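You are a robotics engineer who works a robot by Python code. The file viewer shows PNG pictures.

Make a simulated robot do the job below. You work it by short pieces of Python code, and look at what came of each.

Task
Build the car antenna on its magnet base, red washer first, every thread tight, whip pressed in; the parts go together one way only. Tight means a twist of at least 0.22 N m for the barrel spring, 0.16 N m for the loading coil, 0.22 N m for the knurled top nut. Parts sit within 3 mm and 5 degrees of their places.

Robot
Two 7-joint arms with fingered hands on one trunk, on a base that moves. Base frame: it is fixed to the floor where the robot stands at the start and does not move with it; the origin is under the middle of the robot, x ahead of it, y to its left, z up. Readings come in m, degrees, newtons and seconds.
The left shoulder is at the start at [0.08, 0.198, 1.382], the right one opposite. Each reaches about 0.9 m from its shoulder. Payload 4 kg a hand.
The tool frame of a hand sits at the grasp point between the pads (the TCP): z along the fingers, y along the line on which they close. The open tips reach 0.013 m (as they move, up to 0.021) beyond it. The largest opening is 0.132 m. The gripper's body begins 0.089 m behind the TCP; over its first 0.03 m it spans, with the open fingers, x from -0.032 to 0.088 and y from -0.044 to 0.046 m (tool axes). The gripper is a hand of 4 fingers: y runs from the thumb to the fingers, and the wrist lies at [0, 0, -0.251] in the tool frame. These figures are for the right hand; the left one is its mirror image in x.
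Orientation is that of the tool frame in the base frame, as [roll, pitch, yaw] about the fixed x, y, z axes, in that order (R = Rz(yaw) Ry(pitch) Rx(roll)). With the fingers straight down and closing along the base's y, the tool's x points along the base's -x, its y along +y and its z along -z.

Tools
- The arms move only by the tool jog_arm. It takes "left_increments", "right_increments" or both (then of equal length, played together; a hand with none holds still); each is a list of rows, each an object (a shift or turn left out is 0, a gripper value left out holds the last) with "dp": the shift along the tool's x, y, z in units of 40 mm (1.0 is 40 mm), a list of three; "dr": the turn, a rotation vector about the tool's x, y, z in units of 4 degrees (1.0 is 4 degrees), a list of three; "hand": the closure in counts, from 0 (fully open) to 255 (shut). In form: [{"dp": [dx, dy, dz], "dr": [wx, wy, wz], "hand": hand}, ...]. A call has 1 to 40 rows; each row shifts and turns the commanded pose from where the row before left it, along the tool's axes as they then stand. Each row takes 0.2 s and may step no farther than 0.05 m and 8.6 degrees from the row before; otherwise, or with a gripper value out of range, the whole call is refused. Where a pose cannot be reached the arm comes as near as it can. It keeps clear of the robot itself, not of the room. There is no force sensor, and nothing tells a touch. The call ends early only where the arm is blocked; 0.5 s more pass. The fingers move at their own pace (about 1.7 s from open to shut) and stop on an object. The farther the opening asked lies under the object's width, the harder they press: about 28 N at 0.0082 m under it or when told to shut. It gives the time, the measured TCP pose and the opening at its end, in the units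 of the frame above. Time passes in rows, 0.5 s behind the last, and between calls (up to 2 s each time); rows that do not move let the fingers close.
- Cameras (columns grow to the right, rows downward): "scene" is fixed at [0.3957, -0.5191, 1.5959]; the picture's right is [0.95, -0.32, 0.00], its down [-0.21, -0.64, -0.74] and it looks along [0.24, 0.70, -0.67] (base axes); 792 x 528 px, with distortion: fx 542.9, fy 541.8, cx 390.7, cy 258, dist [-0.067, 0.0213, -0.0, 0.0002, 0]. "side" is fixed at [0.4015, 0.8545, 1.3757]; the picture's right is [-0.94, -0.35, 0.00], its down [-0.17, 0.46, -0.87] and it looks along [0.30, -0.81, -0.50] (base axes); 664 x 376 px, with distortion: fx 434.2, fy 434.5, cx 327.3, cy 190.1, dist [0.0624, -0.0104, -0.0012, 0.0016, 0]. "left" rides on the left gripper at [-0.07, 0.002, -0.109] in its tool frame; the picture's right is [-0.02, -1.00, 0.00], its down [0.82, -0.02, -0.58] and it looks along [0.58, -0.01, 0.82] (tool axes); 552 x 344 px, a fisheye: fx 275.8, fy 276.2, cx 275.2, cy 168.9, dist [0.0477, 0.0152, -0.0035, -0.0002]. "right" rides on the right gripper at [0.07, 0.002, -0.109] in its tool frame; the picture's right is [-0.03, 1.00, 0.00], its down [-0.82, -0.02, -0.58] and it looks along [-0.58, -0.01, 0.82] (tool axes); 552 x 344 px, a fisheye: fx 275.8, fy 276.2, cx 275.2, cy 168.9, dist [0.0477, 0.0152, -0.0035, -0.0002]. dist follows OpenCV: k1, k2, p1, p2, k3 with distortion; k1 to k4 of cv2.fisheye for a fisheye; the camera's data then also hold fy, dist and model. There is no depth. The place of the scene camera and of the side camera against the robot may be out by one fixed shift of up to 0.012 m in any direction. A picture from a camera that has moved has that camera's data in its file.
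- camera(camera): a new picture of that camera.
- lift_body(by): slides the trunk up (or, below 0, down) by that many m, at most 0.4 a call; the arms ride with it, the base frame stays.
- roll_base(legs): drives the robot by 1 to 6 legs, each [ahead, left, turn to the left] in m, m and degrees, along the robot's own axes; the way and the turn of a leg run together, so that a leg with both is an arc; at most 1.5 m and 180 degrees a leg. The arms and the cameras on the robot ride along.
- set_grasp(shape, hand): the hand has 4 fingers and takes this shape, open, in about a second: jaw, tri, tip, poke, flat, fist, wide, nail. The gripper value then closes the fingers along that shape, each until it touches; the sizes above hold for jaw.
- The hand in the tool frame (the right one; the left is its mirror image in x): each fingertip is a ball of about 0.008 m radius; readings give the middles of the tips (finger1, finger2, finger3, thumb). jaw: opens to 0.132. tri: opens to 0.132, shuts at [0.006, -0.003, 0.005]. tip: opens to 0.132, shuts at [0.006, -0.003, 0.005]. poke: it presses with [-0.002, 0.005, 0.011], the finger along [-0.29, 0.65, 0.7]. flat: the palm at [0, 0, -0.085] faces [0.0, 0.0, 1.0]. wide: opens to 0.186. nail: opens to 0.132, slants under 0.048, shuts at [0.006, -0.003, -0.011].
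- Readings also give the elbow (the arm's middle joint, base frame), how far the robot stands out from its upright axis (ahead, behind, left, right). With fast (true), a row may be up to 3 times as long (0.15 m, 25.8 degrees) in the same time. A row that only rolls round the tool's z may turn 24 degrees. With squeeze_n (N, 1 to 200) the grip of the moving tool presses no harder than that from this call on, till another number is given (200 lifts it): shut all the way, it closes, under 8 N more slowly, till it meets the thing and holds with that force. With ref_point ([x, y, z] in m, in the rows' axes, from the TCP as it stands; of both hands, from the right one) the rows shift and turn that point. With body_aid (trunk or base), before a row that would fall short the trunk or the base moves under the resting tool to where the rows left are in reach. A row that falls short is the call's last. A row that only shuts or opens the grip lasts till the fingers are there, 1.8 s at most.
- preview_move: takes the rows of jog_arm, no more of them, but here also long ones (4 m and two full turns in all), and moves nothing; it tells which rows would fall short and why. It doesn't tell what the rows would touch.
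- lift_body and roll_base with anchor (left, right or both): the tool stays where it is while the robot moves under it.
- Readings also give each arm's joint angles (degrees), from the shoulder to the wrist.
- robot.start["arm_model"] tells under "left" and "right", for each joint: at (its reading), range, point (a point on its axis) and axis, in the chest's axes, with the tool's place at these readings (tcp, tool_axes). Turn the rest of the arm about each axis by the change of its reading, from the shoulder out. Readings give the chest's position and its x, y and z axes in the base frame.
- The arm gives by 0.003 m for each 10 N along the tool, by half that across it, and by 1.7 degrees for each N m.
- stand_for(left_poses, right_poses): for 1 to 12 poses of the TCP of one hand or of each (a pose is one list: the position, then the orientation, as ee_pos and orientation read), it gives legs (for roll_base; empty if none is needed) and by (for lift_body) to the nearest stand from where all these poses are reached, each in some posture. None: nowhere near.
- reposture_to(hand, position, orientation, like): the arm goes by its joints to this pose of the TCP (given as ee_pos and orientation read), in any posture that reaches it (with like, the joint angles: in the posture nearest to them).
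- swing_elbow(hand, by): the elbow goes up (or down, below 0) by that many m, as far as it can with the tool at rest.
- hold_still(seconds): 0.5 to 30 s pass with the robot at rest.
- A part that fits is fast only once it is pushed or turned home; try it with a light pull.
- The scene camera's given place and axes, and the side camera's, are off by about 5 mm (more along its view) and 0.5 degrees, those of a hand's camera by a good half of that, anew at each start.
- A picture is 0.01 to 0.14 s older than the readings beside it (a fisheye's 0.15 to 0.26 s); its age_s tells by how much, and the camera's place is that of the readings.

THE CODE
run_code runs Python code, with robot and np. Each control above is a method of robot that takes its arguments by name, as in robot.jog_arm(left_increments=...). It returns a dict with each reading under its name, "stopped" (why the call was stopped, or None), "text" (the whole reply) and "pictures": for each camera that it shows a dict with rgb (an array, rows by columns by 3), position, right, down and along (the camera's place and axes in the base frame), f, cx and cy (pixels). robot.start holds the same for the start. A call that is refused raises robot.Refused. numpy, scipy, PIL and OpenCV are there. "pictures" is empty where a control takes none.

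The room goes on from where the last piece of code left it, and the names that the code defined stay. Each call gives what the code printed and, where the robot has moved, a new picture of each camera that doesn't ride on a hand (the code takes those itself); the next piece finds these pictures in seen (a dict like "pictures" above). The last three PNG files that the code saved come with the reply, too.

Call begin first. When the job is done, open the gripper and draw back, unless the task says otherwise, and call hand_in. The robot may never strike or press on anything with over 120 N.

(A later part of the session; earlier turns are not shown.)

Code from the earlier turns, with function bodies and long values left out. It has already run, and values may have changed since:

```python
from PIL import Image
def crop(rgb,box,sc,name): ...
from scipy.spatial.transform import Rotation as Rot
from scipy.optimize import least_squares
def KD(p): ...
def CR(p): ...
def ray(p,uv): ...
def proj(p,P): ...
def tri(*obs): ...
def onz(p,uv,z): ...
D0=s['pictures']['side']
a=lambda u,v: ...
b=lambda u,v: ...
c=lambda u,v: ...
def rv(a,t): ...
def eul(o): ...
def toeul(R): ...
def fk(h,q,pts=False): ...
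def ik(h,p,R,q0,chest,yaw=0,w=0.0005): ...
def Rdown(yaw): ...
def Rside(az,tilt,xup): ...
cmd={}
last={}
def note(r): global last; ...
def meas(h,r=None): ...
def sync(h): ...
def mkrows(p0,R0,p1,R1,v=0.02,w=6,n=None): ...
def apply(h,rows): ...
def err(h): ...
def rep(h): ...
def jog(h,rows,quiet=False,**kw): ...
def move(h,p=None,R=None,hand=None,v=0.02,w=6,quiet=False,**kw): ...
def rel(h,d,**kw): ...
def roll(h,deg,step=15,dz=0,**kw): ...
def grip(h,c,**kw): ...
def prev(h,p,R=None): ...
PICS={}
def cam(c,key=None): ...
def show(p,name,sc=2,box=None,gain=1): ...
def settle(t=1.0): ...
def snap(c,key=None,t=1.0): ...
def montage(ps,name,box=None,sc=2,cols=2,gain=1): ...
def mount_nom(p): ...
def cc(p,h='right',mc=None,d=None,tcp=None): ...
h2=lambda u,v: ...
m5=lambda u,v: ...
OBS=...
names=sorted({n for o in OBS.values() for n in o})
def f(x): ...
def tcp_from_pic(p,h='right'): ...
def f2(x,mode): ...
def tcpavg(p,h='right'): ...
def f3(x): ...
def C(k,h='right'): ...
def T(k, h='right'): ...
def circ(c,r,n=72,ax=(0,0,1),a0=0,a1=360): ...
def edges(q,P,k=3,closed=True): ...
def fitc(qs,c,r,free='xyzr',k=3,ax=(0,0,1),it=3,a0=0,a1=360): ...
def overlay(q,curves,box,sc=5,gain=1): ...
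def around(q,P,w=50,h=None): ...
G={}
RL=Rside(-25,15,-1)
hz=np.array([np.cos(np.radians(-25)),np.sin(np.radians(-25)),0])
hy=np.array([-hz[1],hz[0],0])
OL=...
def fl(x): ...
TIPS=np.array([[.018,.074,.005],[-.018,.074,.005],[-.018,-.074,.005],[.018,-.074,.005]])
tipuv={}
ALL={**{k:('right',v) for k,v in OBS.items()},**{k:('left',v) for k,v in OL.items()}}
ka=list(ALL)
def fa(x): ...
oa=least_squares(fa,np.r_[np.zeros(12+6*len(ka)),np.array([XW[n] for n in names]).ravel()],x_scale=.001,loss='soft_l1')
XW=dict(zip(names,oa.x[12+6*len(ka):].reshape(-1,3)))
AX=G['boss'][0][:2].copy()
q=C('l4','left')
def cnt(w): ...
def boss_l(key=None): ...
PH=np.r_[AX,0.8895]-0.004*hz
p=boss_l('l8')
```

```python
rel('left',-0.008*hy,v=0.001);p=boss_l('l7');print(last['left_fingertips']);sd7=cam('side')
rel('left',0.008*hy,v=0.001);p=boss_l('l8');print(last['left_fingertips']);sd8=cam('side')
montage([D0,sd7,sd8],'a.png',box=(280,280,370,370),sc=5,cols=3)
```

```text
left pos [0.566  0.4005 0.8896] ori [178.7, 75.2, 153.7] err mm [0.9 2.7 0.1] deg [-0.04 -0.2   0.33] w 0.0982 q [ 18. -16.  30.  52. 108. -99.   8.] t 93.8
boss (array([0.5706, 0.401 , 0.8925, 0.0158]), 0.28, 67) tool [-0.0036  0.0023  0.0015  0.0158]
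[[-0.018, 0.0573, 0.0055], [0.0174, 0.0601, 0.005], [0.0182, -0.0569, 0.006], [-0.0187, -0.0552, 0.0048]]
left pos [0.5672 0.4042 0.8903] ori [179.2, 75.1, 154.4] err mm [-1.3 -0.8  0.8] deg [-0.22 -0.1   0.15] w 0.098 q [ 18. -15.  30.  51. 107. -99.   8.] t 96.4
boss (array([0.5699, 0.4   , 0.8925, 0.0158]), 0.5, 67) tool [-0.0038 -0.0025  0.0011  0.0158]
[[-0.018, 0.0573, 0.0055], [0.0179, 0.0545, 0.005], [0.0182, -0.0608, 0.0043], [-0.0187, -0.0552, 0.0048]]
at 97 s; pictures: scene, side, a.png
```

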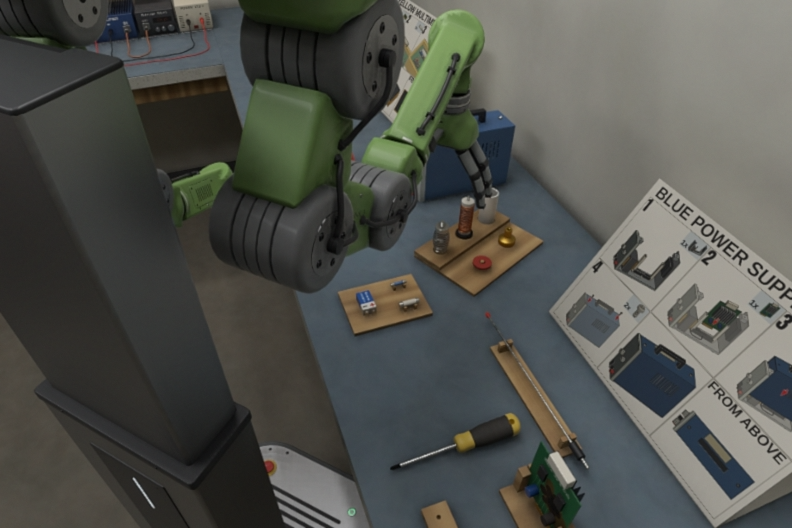

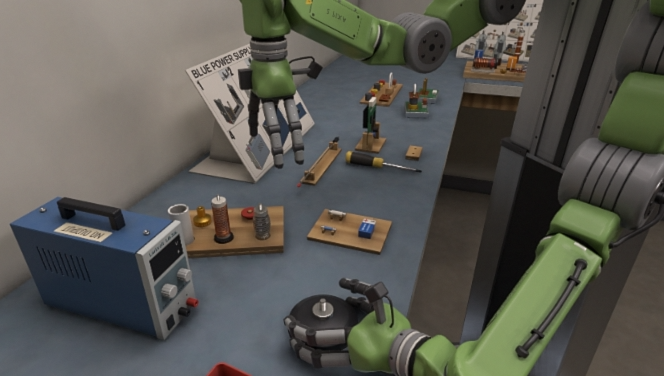

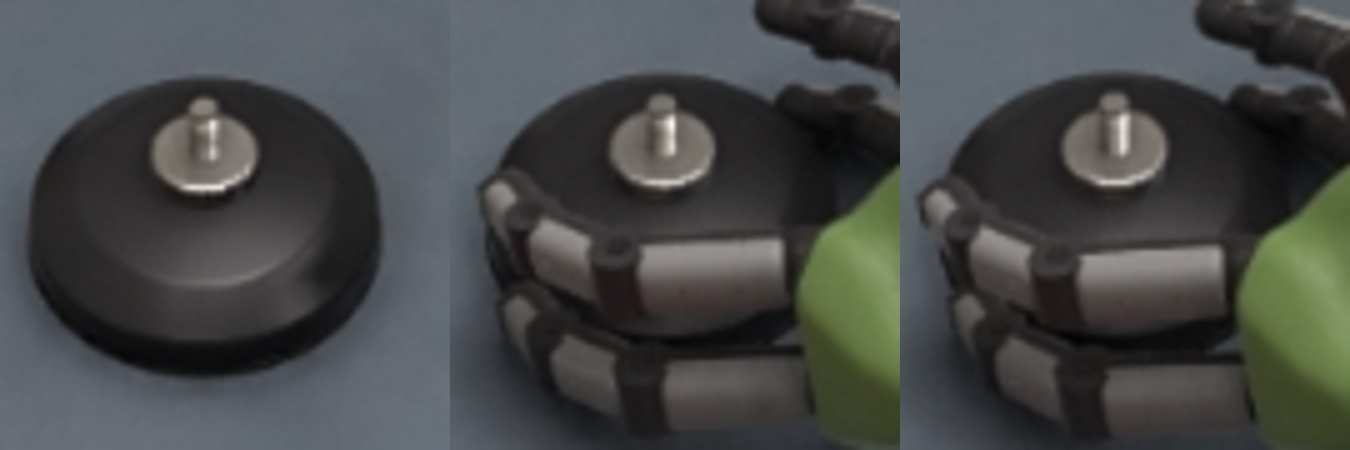

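```python
grip('left',0,quiet=True)
move('left',np.r_[AX,0.915]-0.05*hz,v=0.008)
def est(h,key=None,t=0.5):
    p=snap(h,key,t);return tcpavg(p,h),p
def goto(h,P,R=None,tol=0.0007,n=3,key=None,**kw):
    P=np.array(P,float);move(h,P+OFF[h],R,quiet=True,**kw)
    for i in range(n+1):
        (t,Rm),p=est(h,key);e=P-t
        if np.abs(e).max()<tol or i==n: break
        rel(h,e*0.9,quiet=True)
    OFF[h]=cmd[h][0]-t
    print(h,'at',t,'err',(-e*1000).round(1),'off',(OFF[h]*1000).round(1),'tries',i,'tilt',np.degrees(Rot.from_matrix(Rm@cmd[h][1].T).as_rotvec()).round(2),'q',np.array(last[h+'_joint angles']).round(0));return p
OFF={'left':np.zeros(3),'right':np.zeros(3)}
W=G['washer'][0]
move('right',[W[0],W[1],1.02],Rdown(295),hand=cnt(0.046))
p=goto('right',[W[0],W[1],0.915],key='w1')
x=fitc([C(p)],W[:3],W[3],'xyz',k=5);print(x)
Image.fromarray(overlay(C(p),[circ(x[0][:3],x[0][3],36)],(130,30,430,260),4)).save('a.png')
```

```text
left pos [0.5273 0.424  0.9145] ori [179.7, 75.1, 154.7] err mm [ 0.5 -0.5 -0.5] deg [-0.01 -0.1   0.08] w 0.132 q [  27.  -18.   35.   55.  110. -112.   16.] t 100.1
right pos [0.8194 0.178  1.0187] ori [-179.9, -0.3, -64.8] err mm [ 0.9 -2.  -1.3] deg [ 0.1  0.3 -0.2] w 0.0462 q [ 11. -25.  85.  47. 129. 135. -42.] t 103.0
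right at [0.8187 0.1797 0.9155] err [ 0.2 -0.3  0.5] off [-0.5  2.4  1.3] tries 1 tilt [-0.32 -0.35  0.11] q [ 10. -20.  67.  48. 141. 116. -29.]
(array([0.8189, 0.1797, 0.8813, 0.0188]), 0.02, 72)
at 106 s; pictures: scene, side, a.png
```

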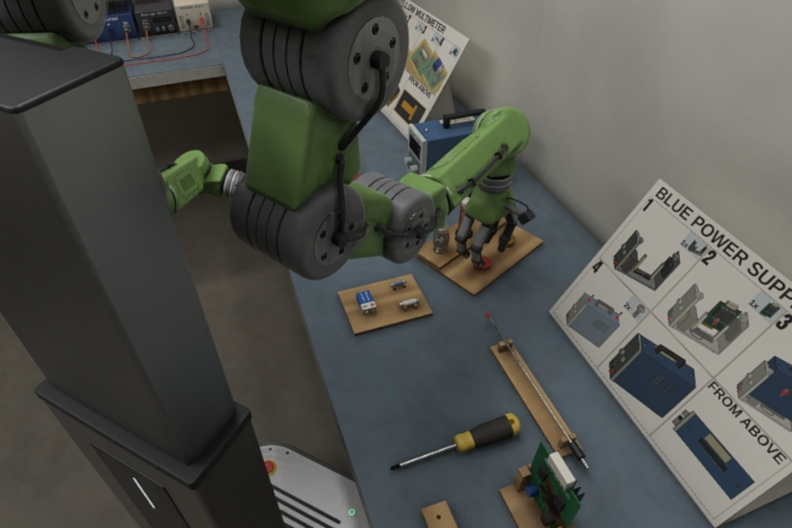

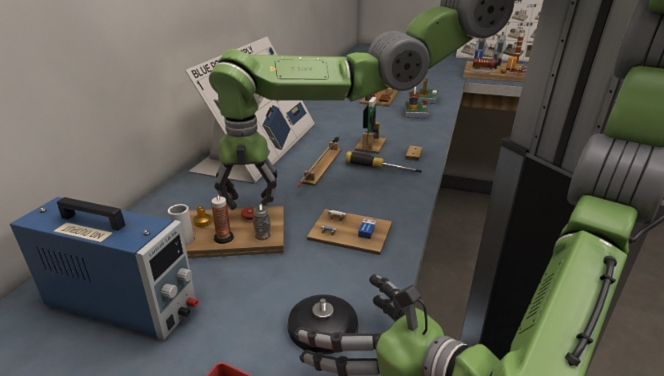

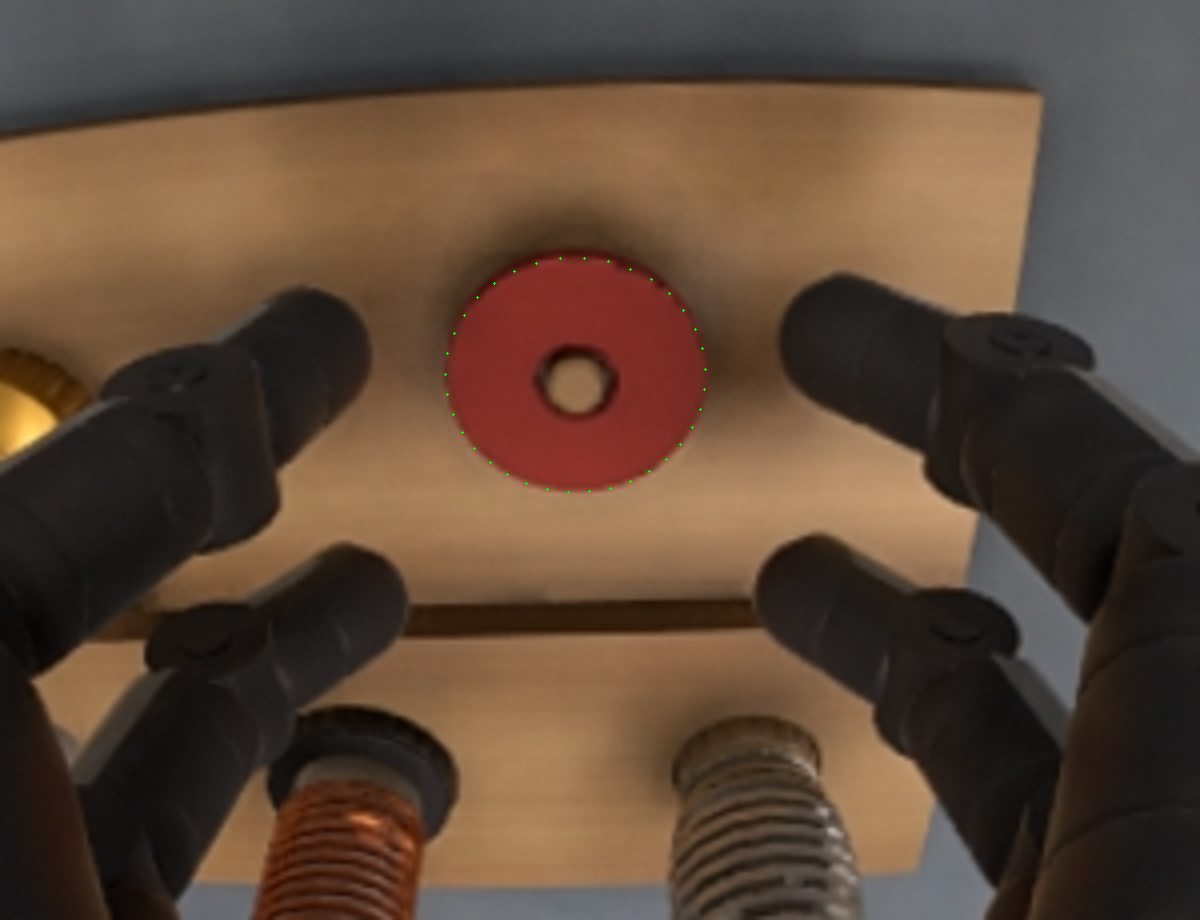

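```python
p=goto('right',[0.8187,0.1799,0.885],key='w2',v=0.008)
x=fitc([T(p)],[0,0,.003],W[3],'xyz',k=5);print(x)
Image.fromarray(overlay(T(p),[circ(x[0][:3],x[0][3],36)],(130,60,430,260),4)).save('a.png')
```

```text
right at [0.8192 0.1803 0.8854] err [0.5 0.4 0.4] off [-1.   2.   0.8] tries 0 tilt [-0.25 -0.35  0.1 ] q [ 10. -18.  62.  47. 144. 110. -26.]
(array([0.0005, 0.0002, 0.0043, 0.0188]), 0.01, 72)
at 108 s; pictures: scene, side, a.png
```

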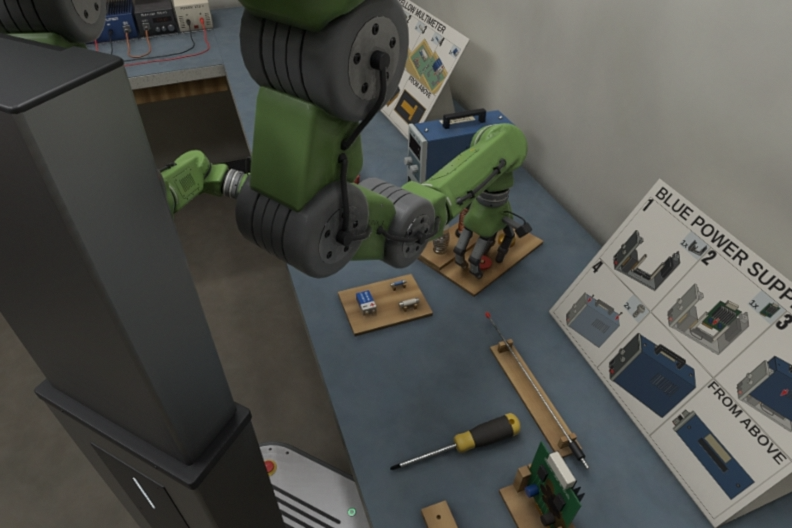

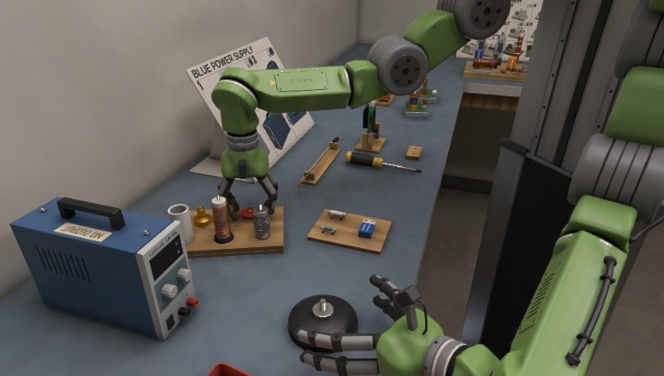

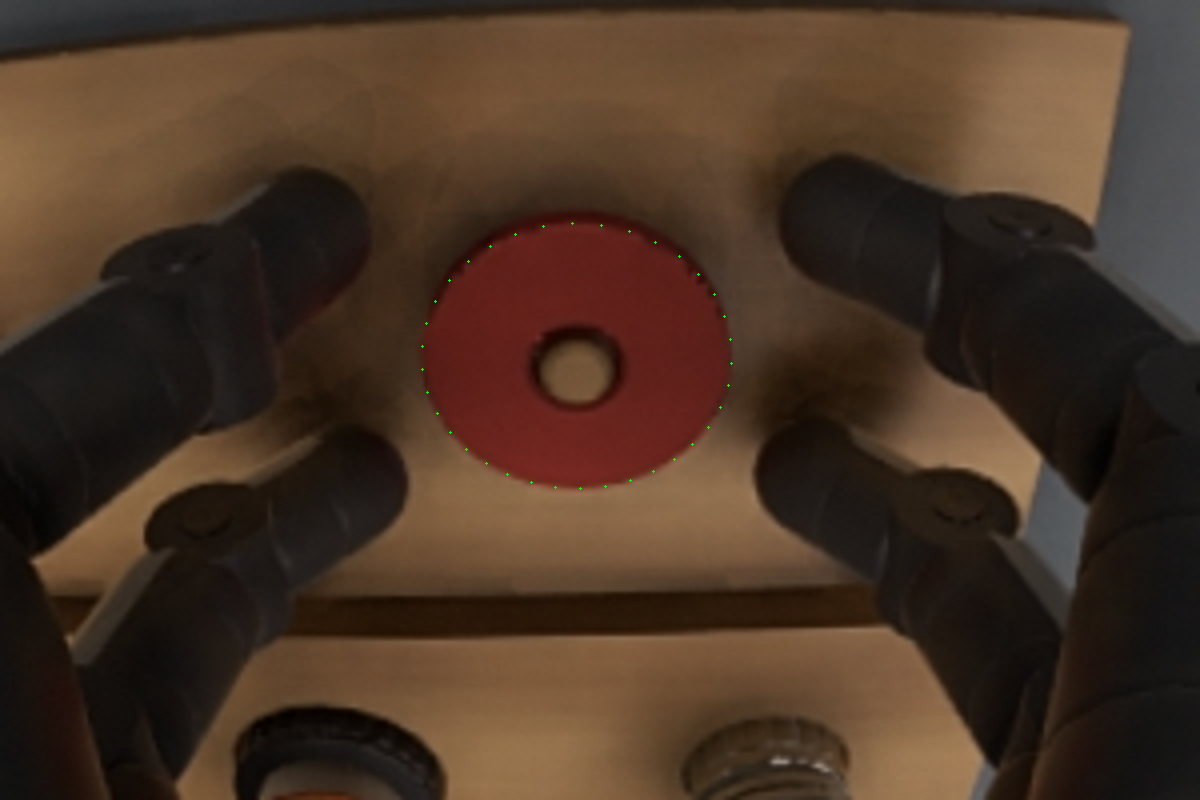

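```python
rel('right',[0,0,-0.0013],quiet=True)
grip('right',cnt(0.031),quiet=True)
grip('right',255,squeeze_n=10);settle();print(last['right_fingertips'],last['right_width'])
p=cam('right','w3');x=fitc([T(p)],[0,0,.003],W[3],'xyz',k=5);print(x)
rel('right',[0,0,0.03],v=0.005)
p2=snap('right','w4');x2=fitc([T(p2)],[0,0,.003],W[3],'xyz',k=5);print(x2,last['right_fingertips'])
Image.fromarray(np.hstack([overlay(T(p),[circ(x[0][:3],x[0][3],36)],(190,70,360,230),4,1.5),overlay(T(p2),[circ(x2[0][:3],x2[0][3],36)],(190,70,360,230),4,1.5)])).save('a.png')
```

```text
right pos [0.8191 0.1796 0.8853] ori [-179.8, -0.4, -64.9] err mm [ 0.9 -2.7  0.3] deg [ 0.2  0.4 -0.1] w 0.0166 q [ 10. -18.  61.  47. 144. 110. -26.] t 110.5
[[0.0185, 0.0113, 0.0028], [-0.018, 0.0101, 0.0031], [-0.0175, -0.0093, 0.0028], [0.0187, -0.012, 0.0042]] 0.015
(array([-0.0009,  0.0005,  0.0019,  0.0188]), 0.23, 35)
right pos [0.8202 0.1803 0.9142] ori [-179.7, -0.3, -65.0] err mm [ 2.  -2.  -0.8] deg [ 0.3  0.3 -0. ] w 0.0145 q [ 10. -20.  66.  48. 141. 116. -29.] t 113.2
(array([-0.0014, -0.0001,  0.0018,  0.0188]), 0.25, 30) [[0.0179, 0.0118, 0.0041], [-0.0181, 0.0116, 0.0037], [-0.017, -0.0126, 0.0039], [0.0192, -0.0121, 0.0026]]
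at 114 s; pictures: scene, side, a.png
```

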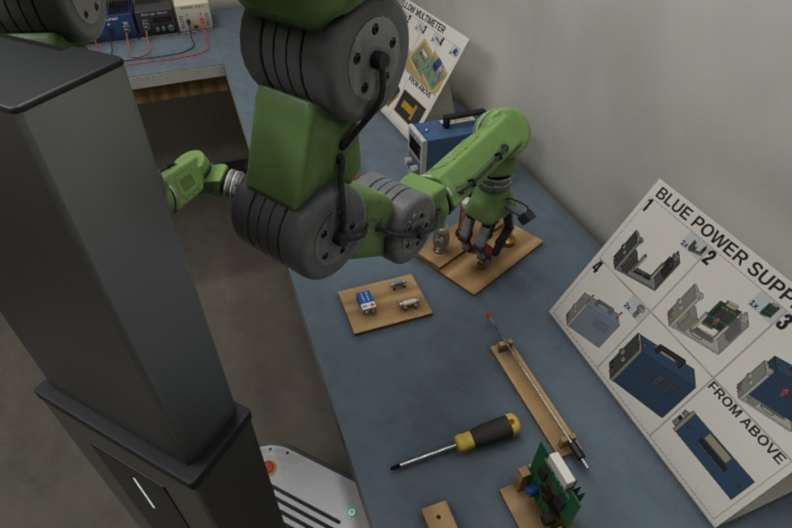

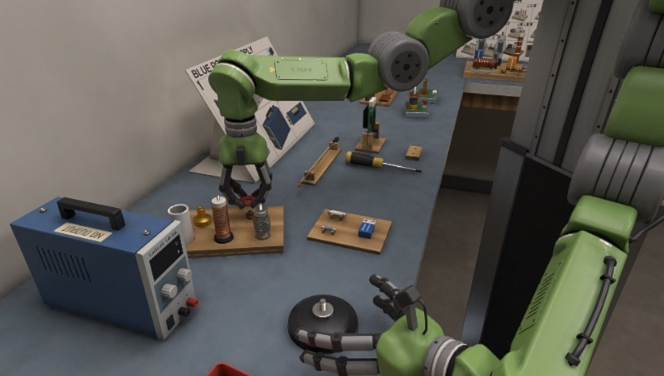

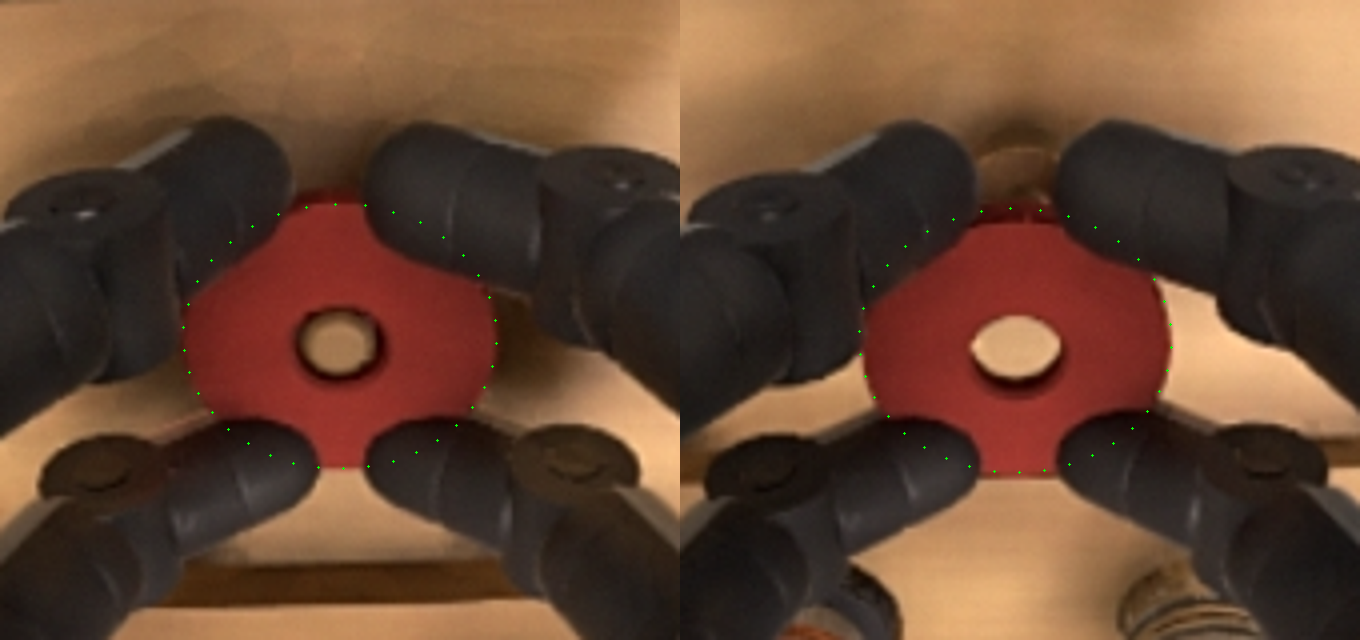

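```python
move('right',[0.8187,0.18,1.02],v=0.012,quiet=True)
AX=np.array([0.570,0.401])
move('right',[0.68,0.30,1.02],Rdown(320),v=0.015,w=4,quiet=True)
move('right',np.r_[AX,0.97],Rdown(335),v=0.015,w=4,quiet=True)
p=goto('right',np.r_[AX,0.94],key='w5',v=0.008);pl=cam('left','w5l')
print(last['right_fingertips'],last['right_width'])
show(p,'a.png',4,(130,10,430,230),1.3);show(pl,'b.png',4,(130,0,430,220),1.3)
```

```text
right at [0.5712 0.4009 0.9401] err [ 1.2 -0.1  0.1] off [-2.4  2.5  1.1] tries 3 tilt [-0.34 -0.09 -0.23] q [-35.  -5.  60.  41. 140. 119. -25.]
[[0.0182, 0.0054, 0.0052], [-0.0188, 0.0043, 0.0051], [-0.0179, -0.0063, 0.0049], [0.0186, -0.0049, 0.0048]] 0.0003
at 128 s; pictures: scene, side, a.png, b.png
```

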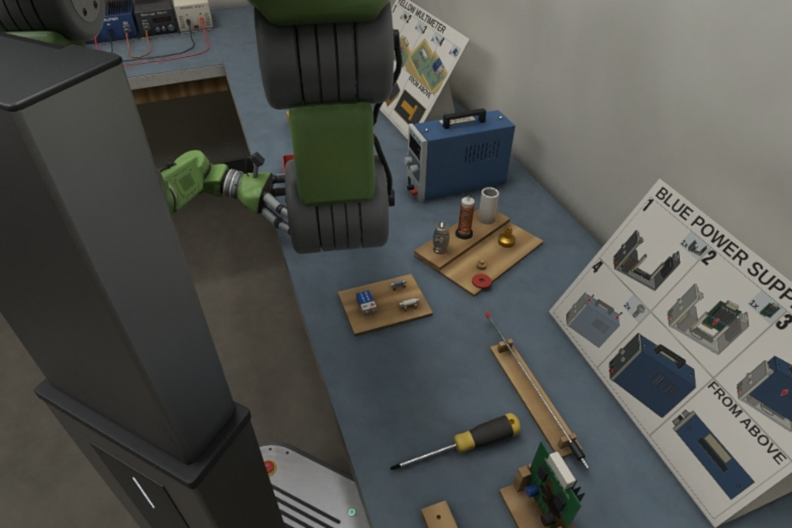

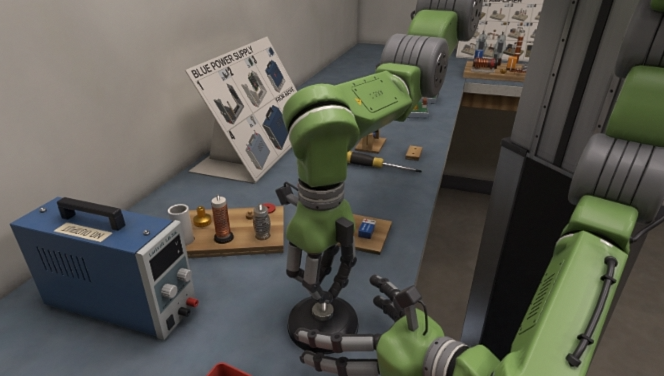

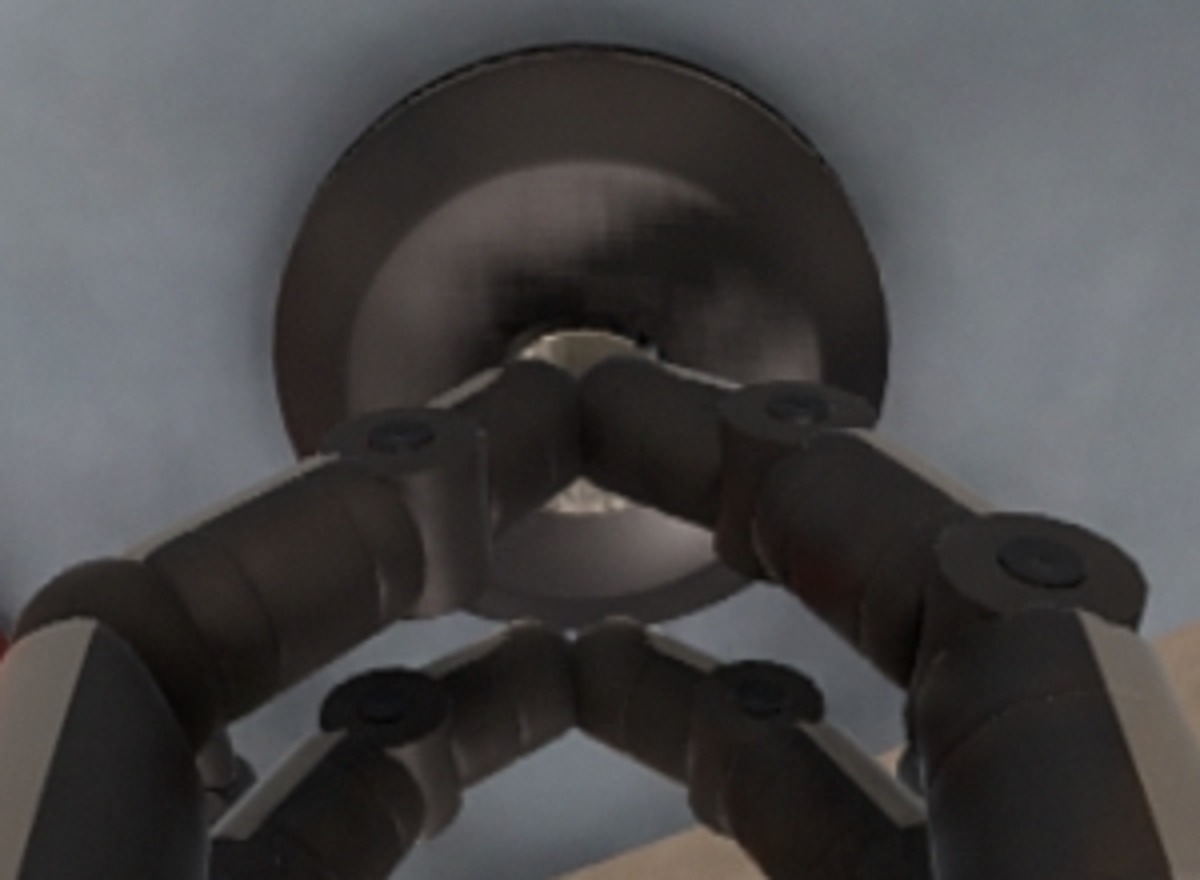

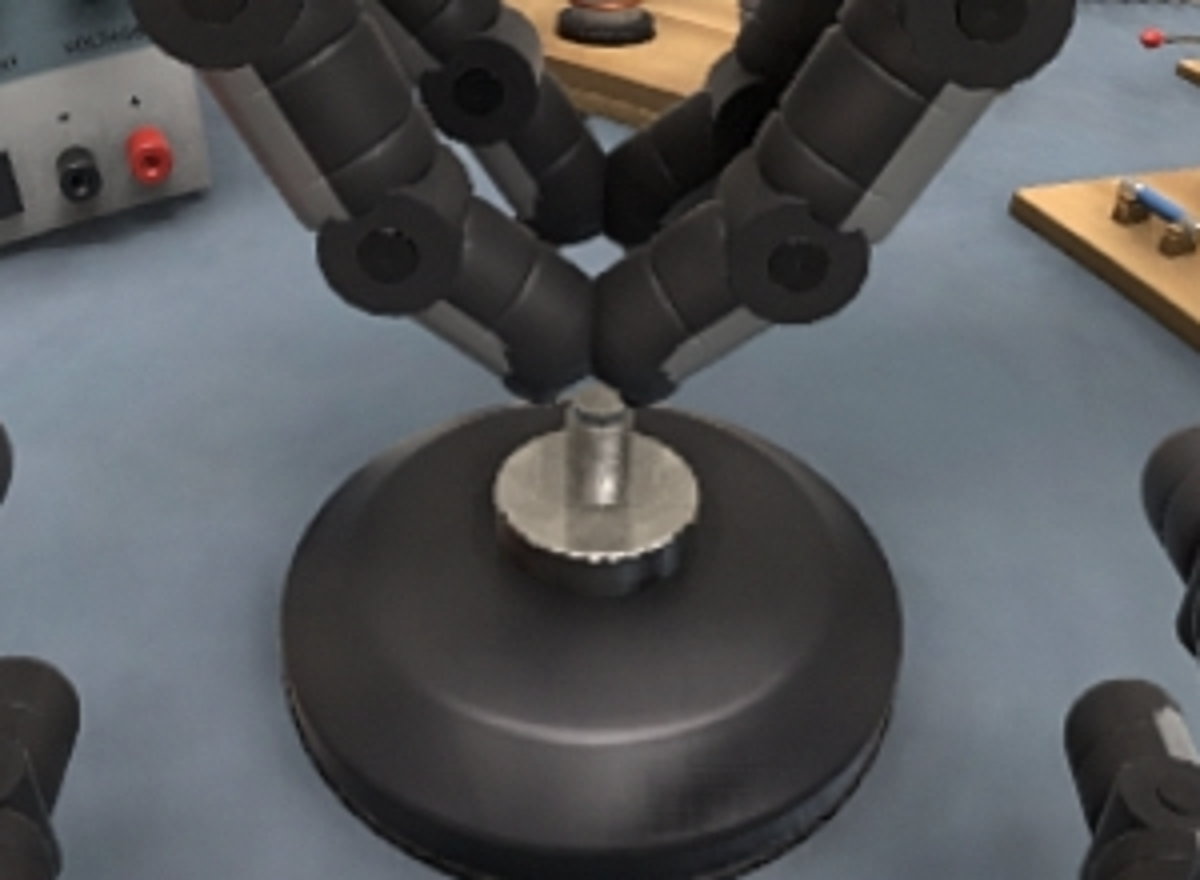

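```python
Wp=onz(seen['scene'],(482,281),0.861)+np.array([-0.008,0.004,0]);print(Wp)
move('right',np.r_[AX,1.02],hand=0,quiet=True)
move('right',[Wp[0],Wp[1],1.02],Rdown(295),quiet=True)
p=goto('right',[Wp[0],Wp[1],0.94],key='w6',tol=0.002);show(p,'a.png')
r=note(robot.set_grasp(shape='nail',hand='right'));print(r['right_width'],r['right_fingertips'])
ims=[]
for h in [150,170,190,210,230,255]:
    grip('right',h,quiet=True,squeeze_n=5);settle(1.5);print(h,last['right_width'],last['right_fingertips']);ims.append(cam('right'))
montage(ims,'b.png',box=(150,60,400,260),sc=2,cols=3,gain=1.5)
grip('right',150,quiet=True)
```

```text
[0.7921 0.1335 0.861 ]
right at [0.7901 0.133  0.9411] err [-2.  -0.5  1.1] off [-0.4  3.   0. ] tries 0 tilt [ 0.02 -0.01  0.27] q [ 14. -33.  71.  63. 136. 126. -39.]
0.1314 [[0.0182, 0.0741, 0.0053], [-0.0177, 0.0735, 0.0046], [-0.0183, -0.0733, 0.0041], [0.0178, -0.0736, 0.0051]]
150 0.0544 [[0.0172, 0.0348, -0.0065], [-0.0172, 0.0343, -0.0066], [-0.0178, -0.0343, -0.0064], [0.0177, -0.0345, -0.007]]
170 0.0427 [[0.0178, 0.0304, -0.0111], [-0.0179, 0.0291, -0.0113], [-0.0179, -0.0304, -0.011], [0.0177, -0.0297, -0.0118]]
190 0.0334 [[0.0184, 0.0254, -0.0107], [-0.0179, 0.0248, -0.0114], [-0.0174, -0.0253, -0.0105], [0.0186, -0.0247, -0.0113]]
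210 0.0231 [[0.018, 0.0198, -0.0111], [-0.0186, 0.0201, -0.0098], [-0.0184, -0.0189, -0.0112], [0.0177, -0.0197, -0.0096]]
230 0.0125 [[0.0179, 0.0155, -0.0108], [-0.0175, 0.0135, -0.0111], [-0.0184, -0.0144, -0.011], [0.0178, -0.0153, -0.0111]]
255 0.0 [[0.0184, 0.0068, -0.0111], [-0.018, 0.0057, -0.0114], [-0.0183, -0.0054, -0.0109], [0.0178, -0.0065, -0.0109]]
at 154 s; pictures: scene, side, a.png, b.png
```

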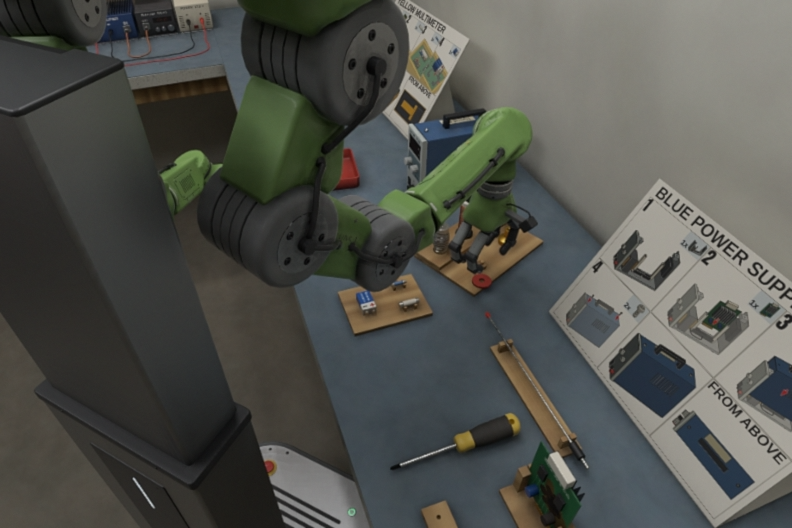

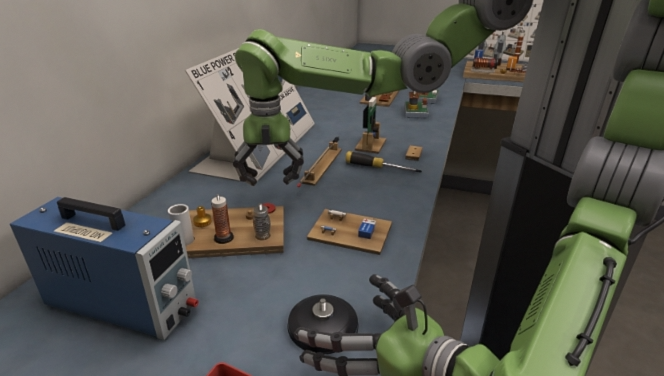

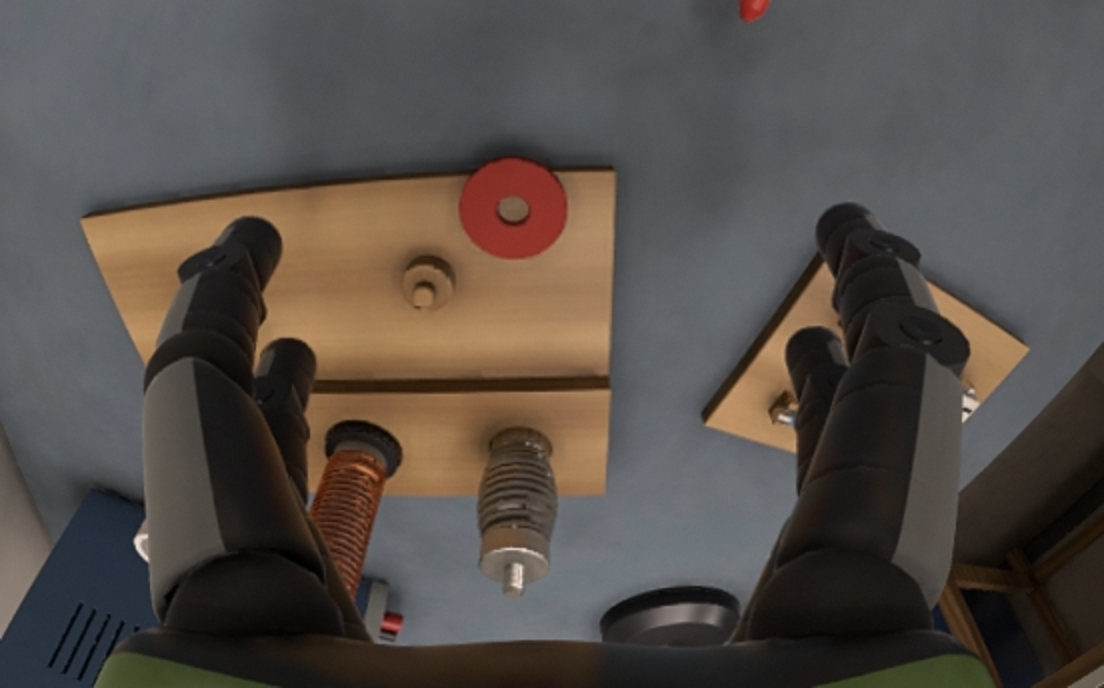

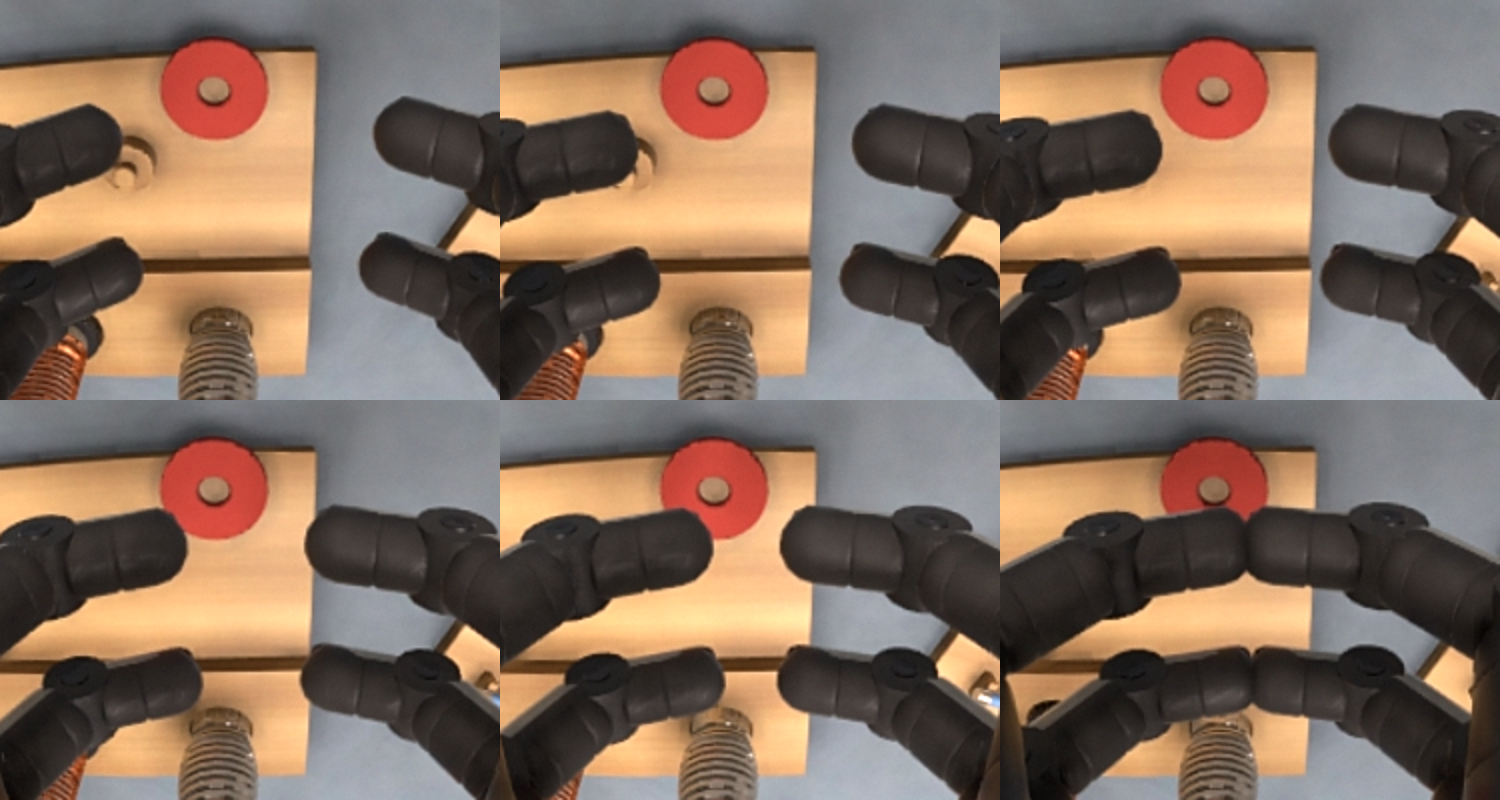

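```python
p=PICS['w6'];c0=onz(C(p),h2(513,208),0.8705);Wf=fitc([C(p)],c0,.0188,'xyz',k=4);print(Wf)
print('hole',fitc([C(p)],Wf[0][:3],.0057,'xyr',k=2))
print('corner',onz(C(p),h2(615,170),.8665),onz(C(p),h2(82,218),.8665))
move('right',[Wp[0],Wp[1],1.02],quiet=True)
move('right',np.r_[AX,1.02],Rdown(335),quiet=True,hand=195)
p=goto('right',np.r_[AX,0.935],key='n1',tol=0.002);pl=cam('left','n1l');print(last['right_fingertips'],last['right_width'])
t,R=tcpavg(p);q=C(pl,'left')
cv=[circ(t+R@np.array(f),.008,24,ax=t+R@np.array(f)-q['position']) for f in last['right_fingertips']]
Image.fromarray(overlay(q,cv,(160,0,400,170),6,1.8)).save('a.png')
```

```text
(array([0.8006, 0.14  , 0.8719, 0.0188]), 0.2, 72)
hole (array([0.8008, 0.1391, 0.8719, 0.0048]), 0.19, 72)
corner [0.7738 0.1135 0.8665] [0.9786 0.2112 0.8665]
right at [0.5702 0.403  0.933 ] err [ 0.2  2.  -2. ] off [-0.6  1.1  2. ] tries 0 tilt [-0.12 -0.15  0.13] q [-35.  -2.  53.  47. 138. 121. -27.]
[[0.0181, 0.0238, -0.0106], [-0.0175, 0.0227, -0.0115], [-0.0184, -0.023, -0.0107], [0.0181, -0.0242, -0.0108]] 0.0295
at 162 s; pictures: scene, side, a.png
```

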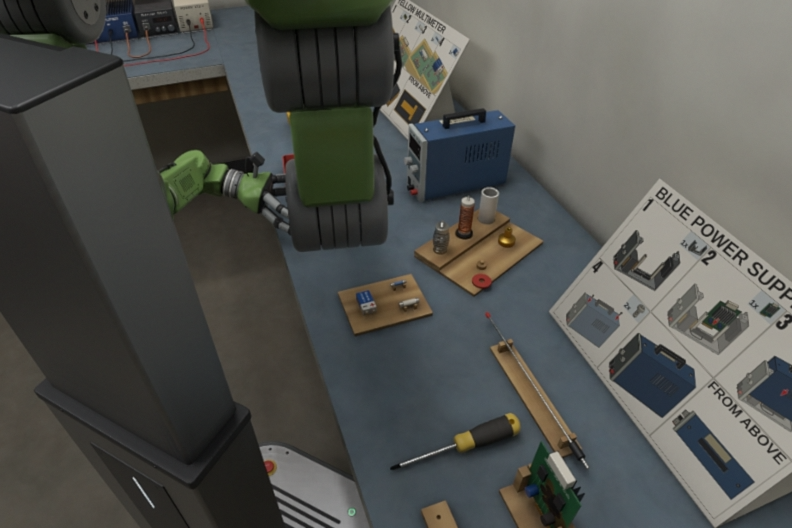

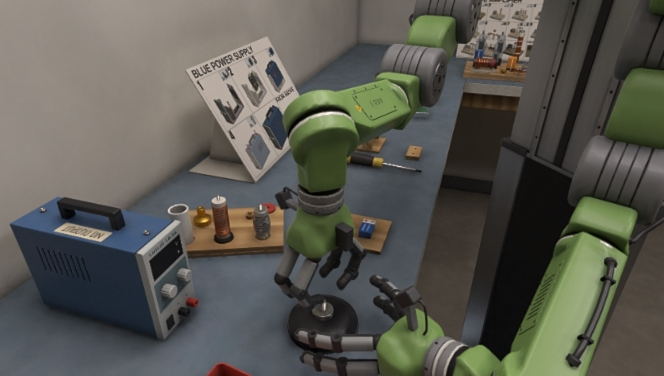

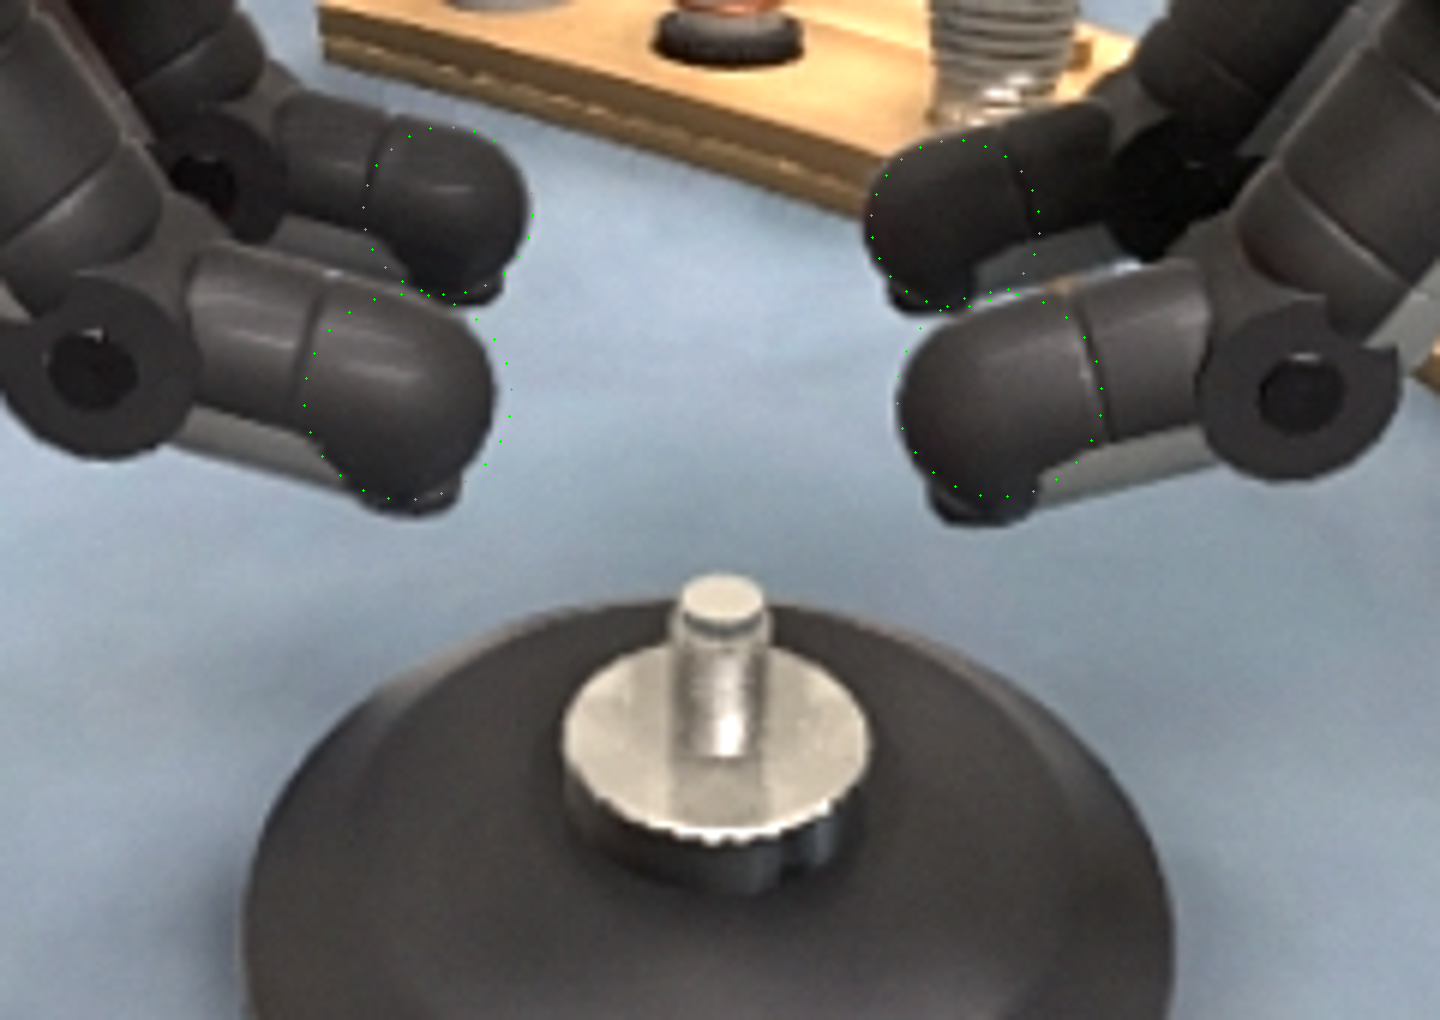

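```python
Wp=Wf[0][:3].copy()
move('right',np.r_[AX,1.02],quiet=True)
move('right',[Wp[0],Wp[1],1.02],Rdown(244),quiet=True,hand=185)
p=goto('right',[Wp[0],Wp[1],0.90],key='w7',tol=0.001)
x=fitc([C(p)],Wp,.0188,'xyz',k=4);print(x)
Wp[:2]=(Wp[:2]+x[0][:2])/2
p=goto('right',[Wp[0],Wp[1],0.874],key='w8',v=0.006)
x=fitc([T(p)],[0,0,.002],.0188,'xyz',k=5);print(x,last['right_fingertips'])
Image.fromarray(overlay(T(p),[circ(x[0][:3],x[0][3],36)],(130,50,430,280),4,1.4)).save('a.png')
```

```text
right at [0.801  0.1392 0.8996] err [ 0.4 -0.8 -0.4] off [-0.6  1.6  0.4] tries 3 tilt [-0.   -0.21  0.08] q [ 14. -21.  49.  71. 137. 123.  14.]
(array([0.8004, 0.1395, 0.8725, 0.0188]), 0.02, 67)
right at [0.801  0.1393 0.8737] err [ 0.5 -0.4 -0.3] off [-1.2  2.1  1.5] tries 1 tilt [-0.01 -0.24  0.1 ] q [ 14. -19.  45.  70. 140. 118.  17.]
(array([-0.0005,  0.0005,  0.0016,  0.0188]), 0.19, 70) [[0.018, 0.0258, -0.0109], [-0.0179, 0.026, -0.0113], [-0.0188, -0.0263, -0.0104], [0.0186, -0.0261, -0.0116]]
at 177 s; pictures: scene, side, a.png
```

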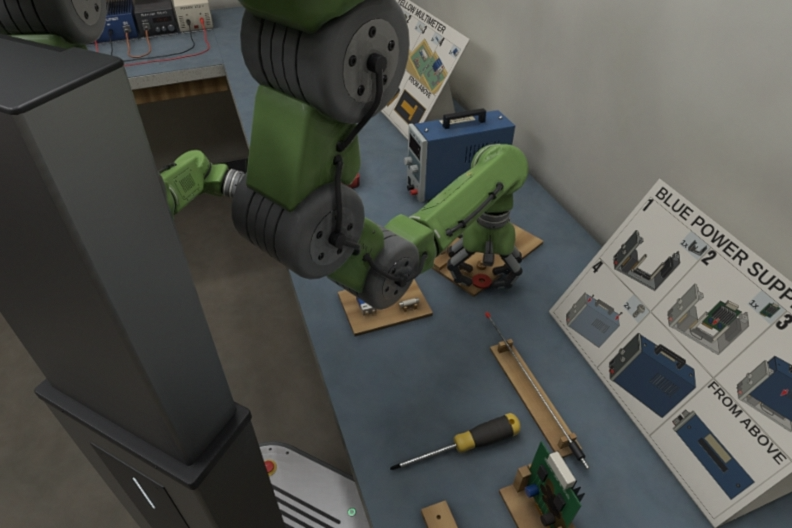

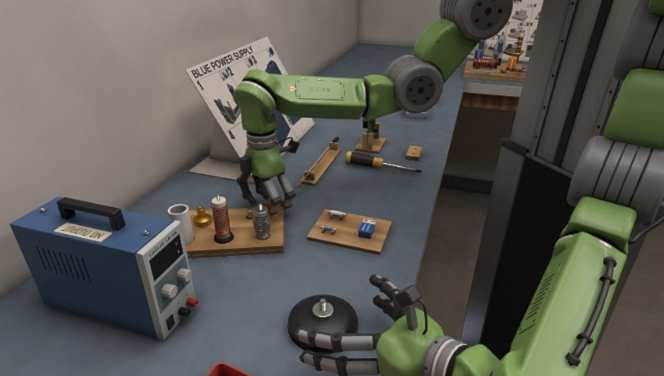

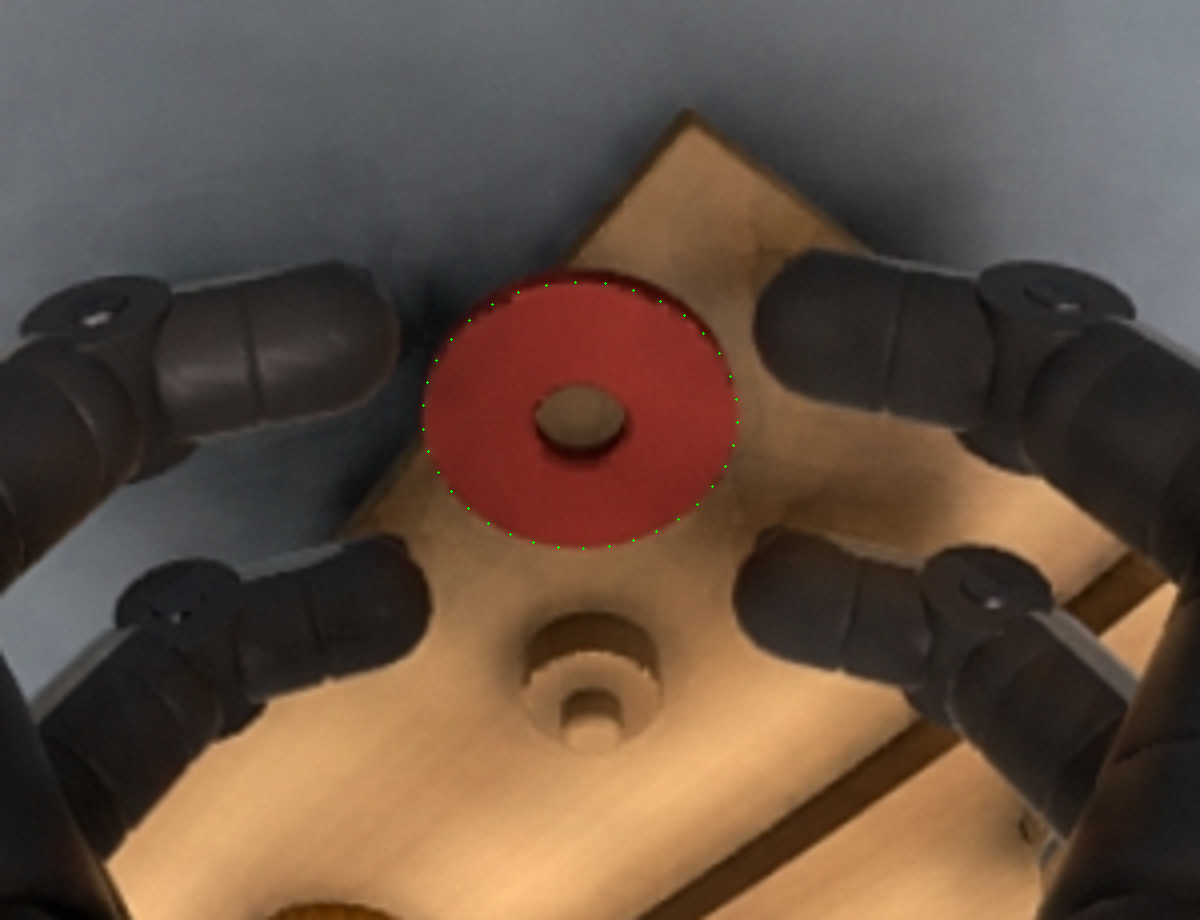

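```python
rel('right',[0,0,-0.004],v=0.002,quiet=True)
for i in range(4):
    rel('right',[0,0,-0.0015],quiet=True);p=snap('right','w9',0.5)
    x=fitc([T(p)],x[0][:3]-[0,0,.0015 if i else .0055],.0188,'xyz',k=4)
    print(round(cmd['right'][0][2],4),tcpavg(p)[0],x[0],np.array(last['right_fingertips'])[:,1:].T.tolist())
Image.fromarray(overlay(T(p),[circ(x[0][:3],x[0][3],36)],(130,50,430,280),4,1.4)).save('a.png')
```

```text
0.8696 [0.8014 0.14   0.868 ] [-0.0001  0.0009 -0.0038  0.0188] [[0.0258, 0.026, -0.0263, -0.0261], [-0.0109, -0.0113, -0.0104, -0.0116]]
0.8681 [0.8013 0.1398 0.8669] [-0.0005  0.0012 -0.0049  0.0188] [[0.0258, 0.026, -0.0263, -0.0261], [-0.0109, -0.0113, -0.0104, -0.0116]]
0.8666 [0.8009 0.1386 0.8654] [-0.0011  0.0014 -0.0058  0.0188] [[0.0258, 0.026, -0.0263, -0.0261], [-0.0109, -0.0113, -0.0104, -0.0116]]
0.8651 [0.8012 0.1384 0.8651] [-0.0008  0.0017 -0.0064  0.0188] [[0.0258, 0.026, -0.0263, -0.0261], [-0.0109, -0.0113, -0.0104, -0.0116]]
at 181 s; pictures: scene, side, a.png
```

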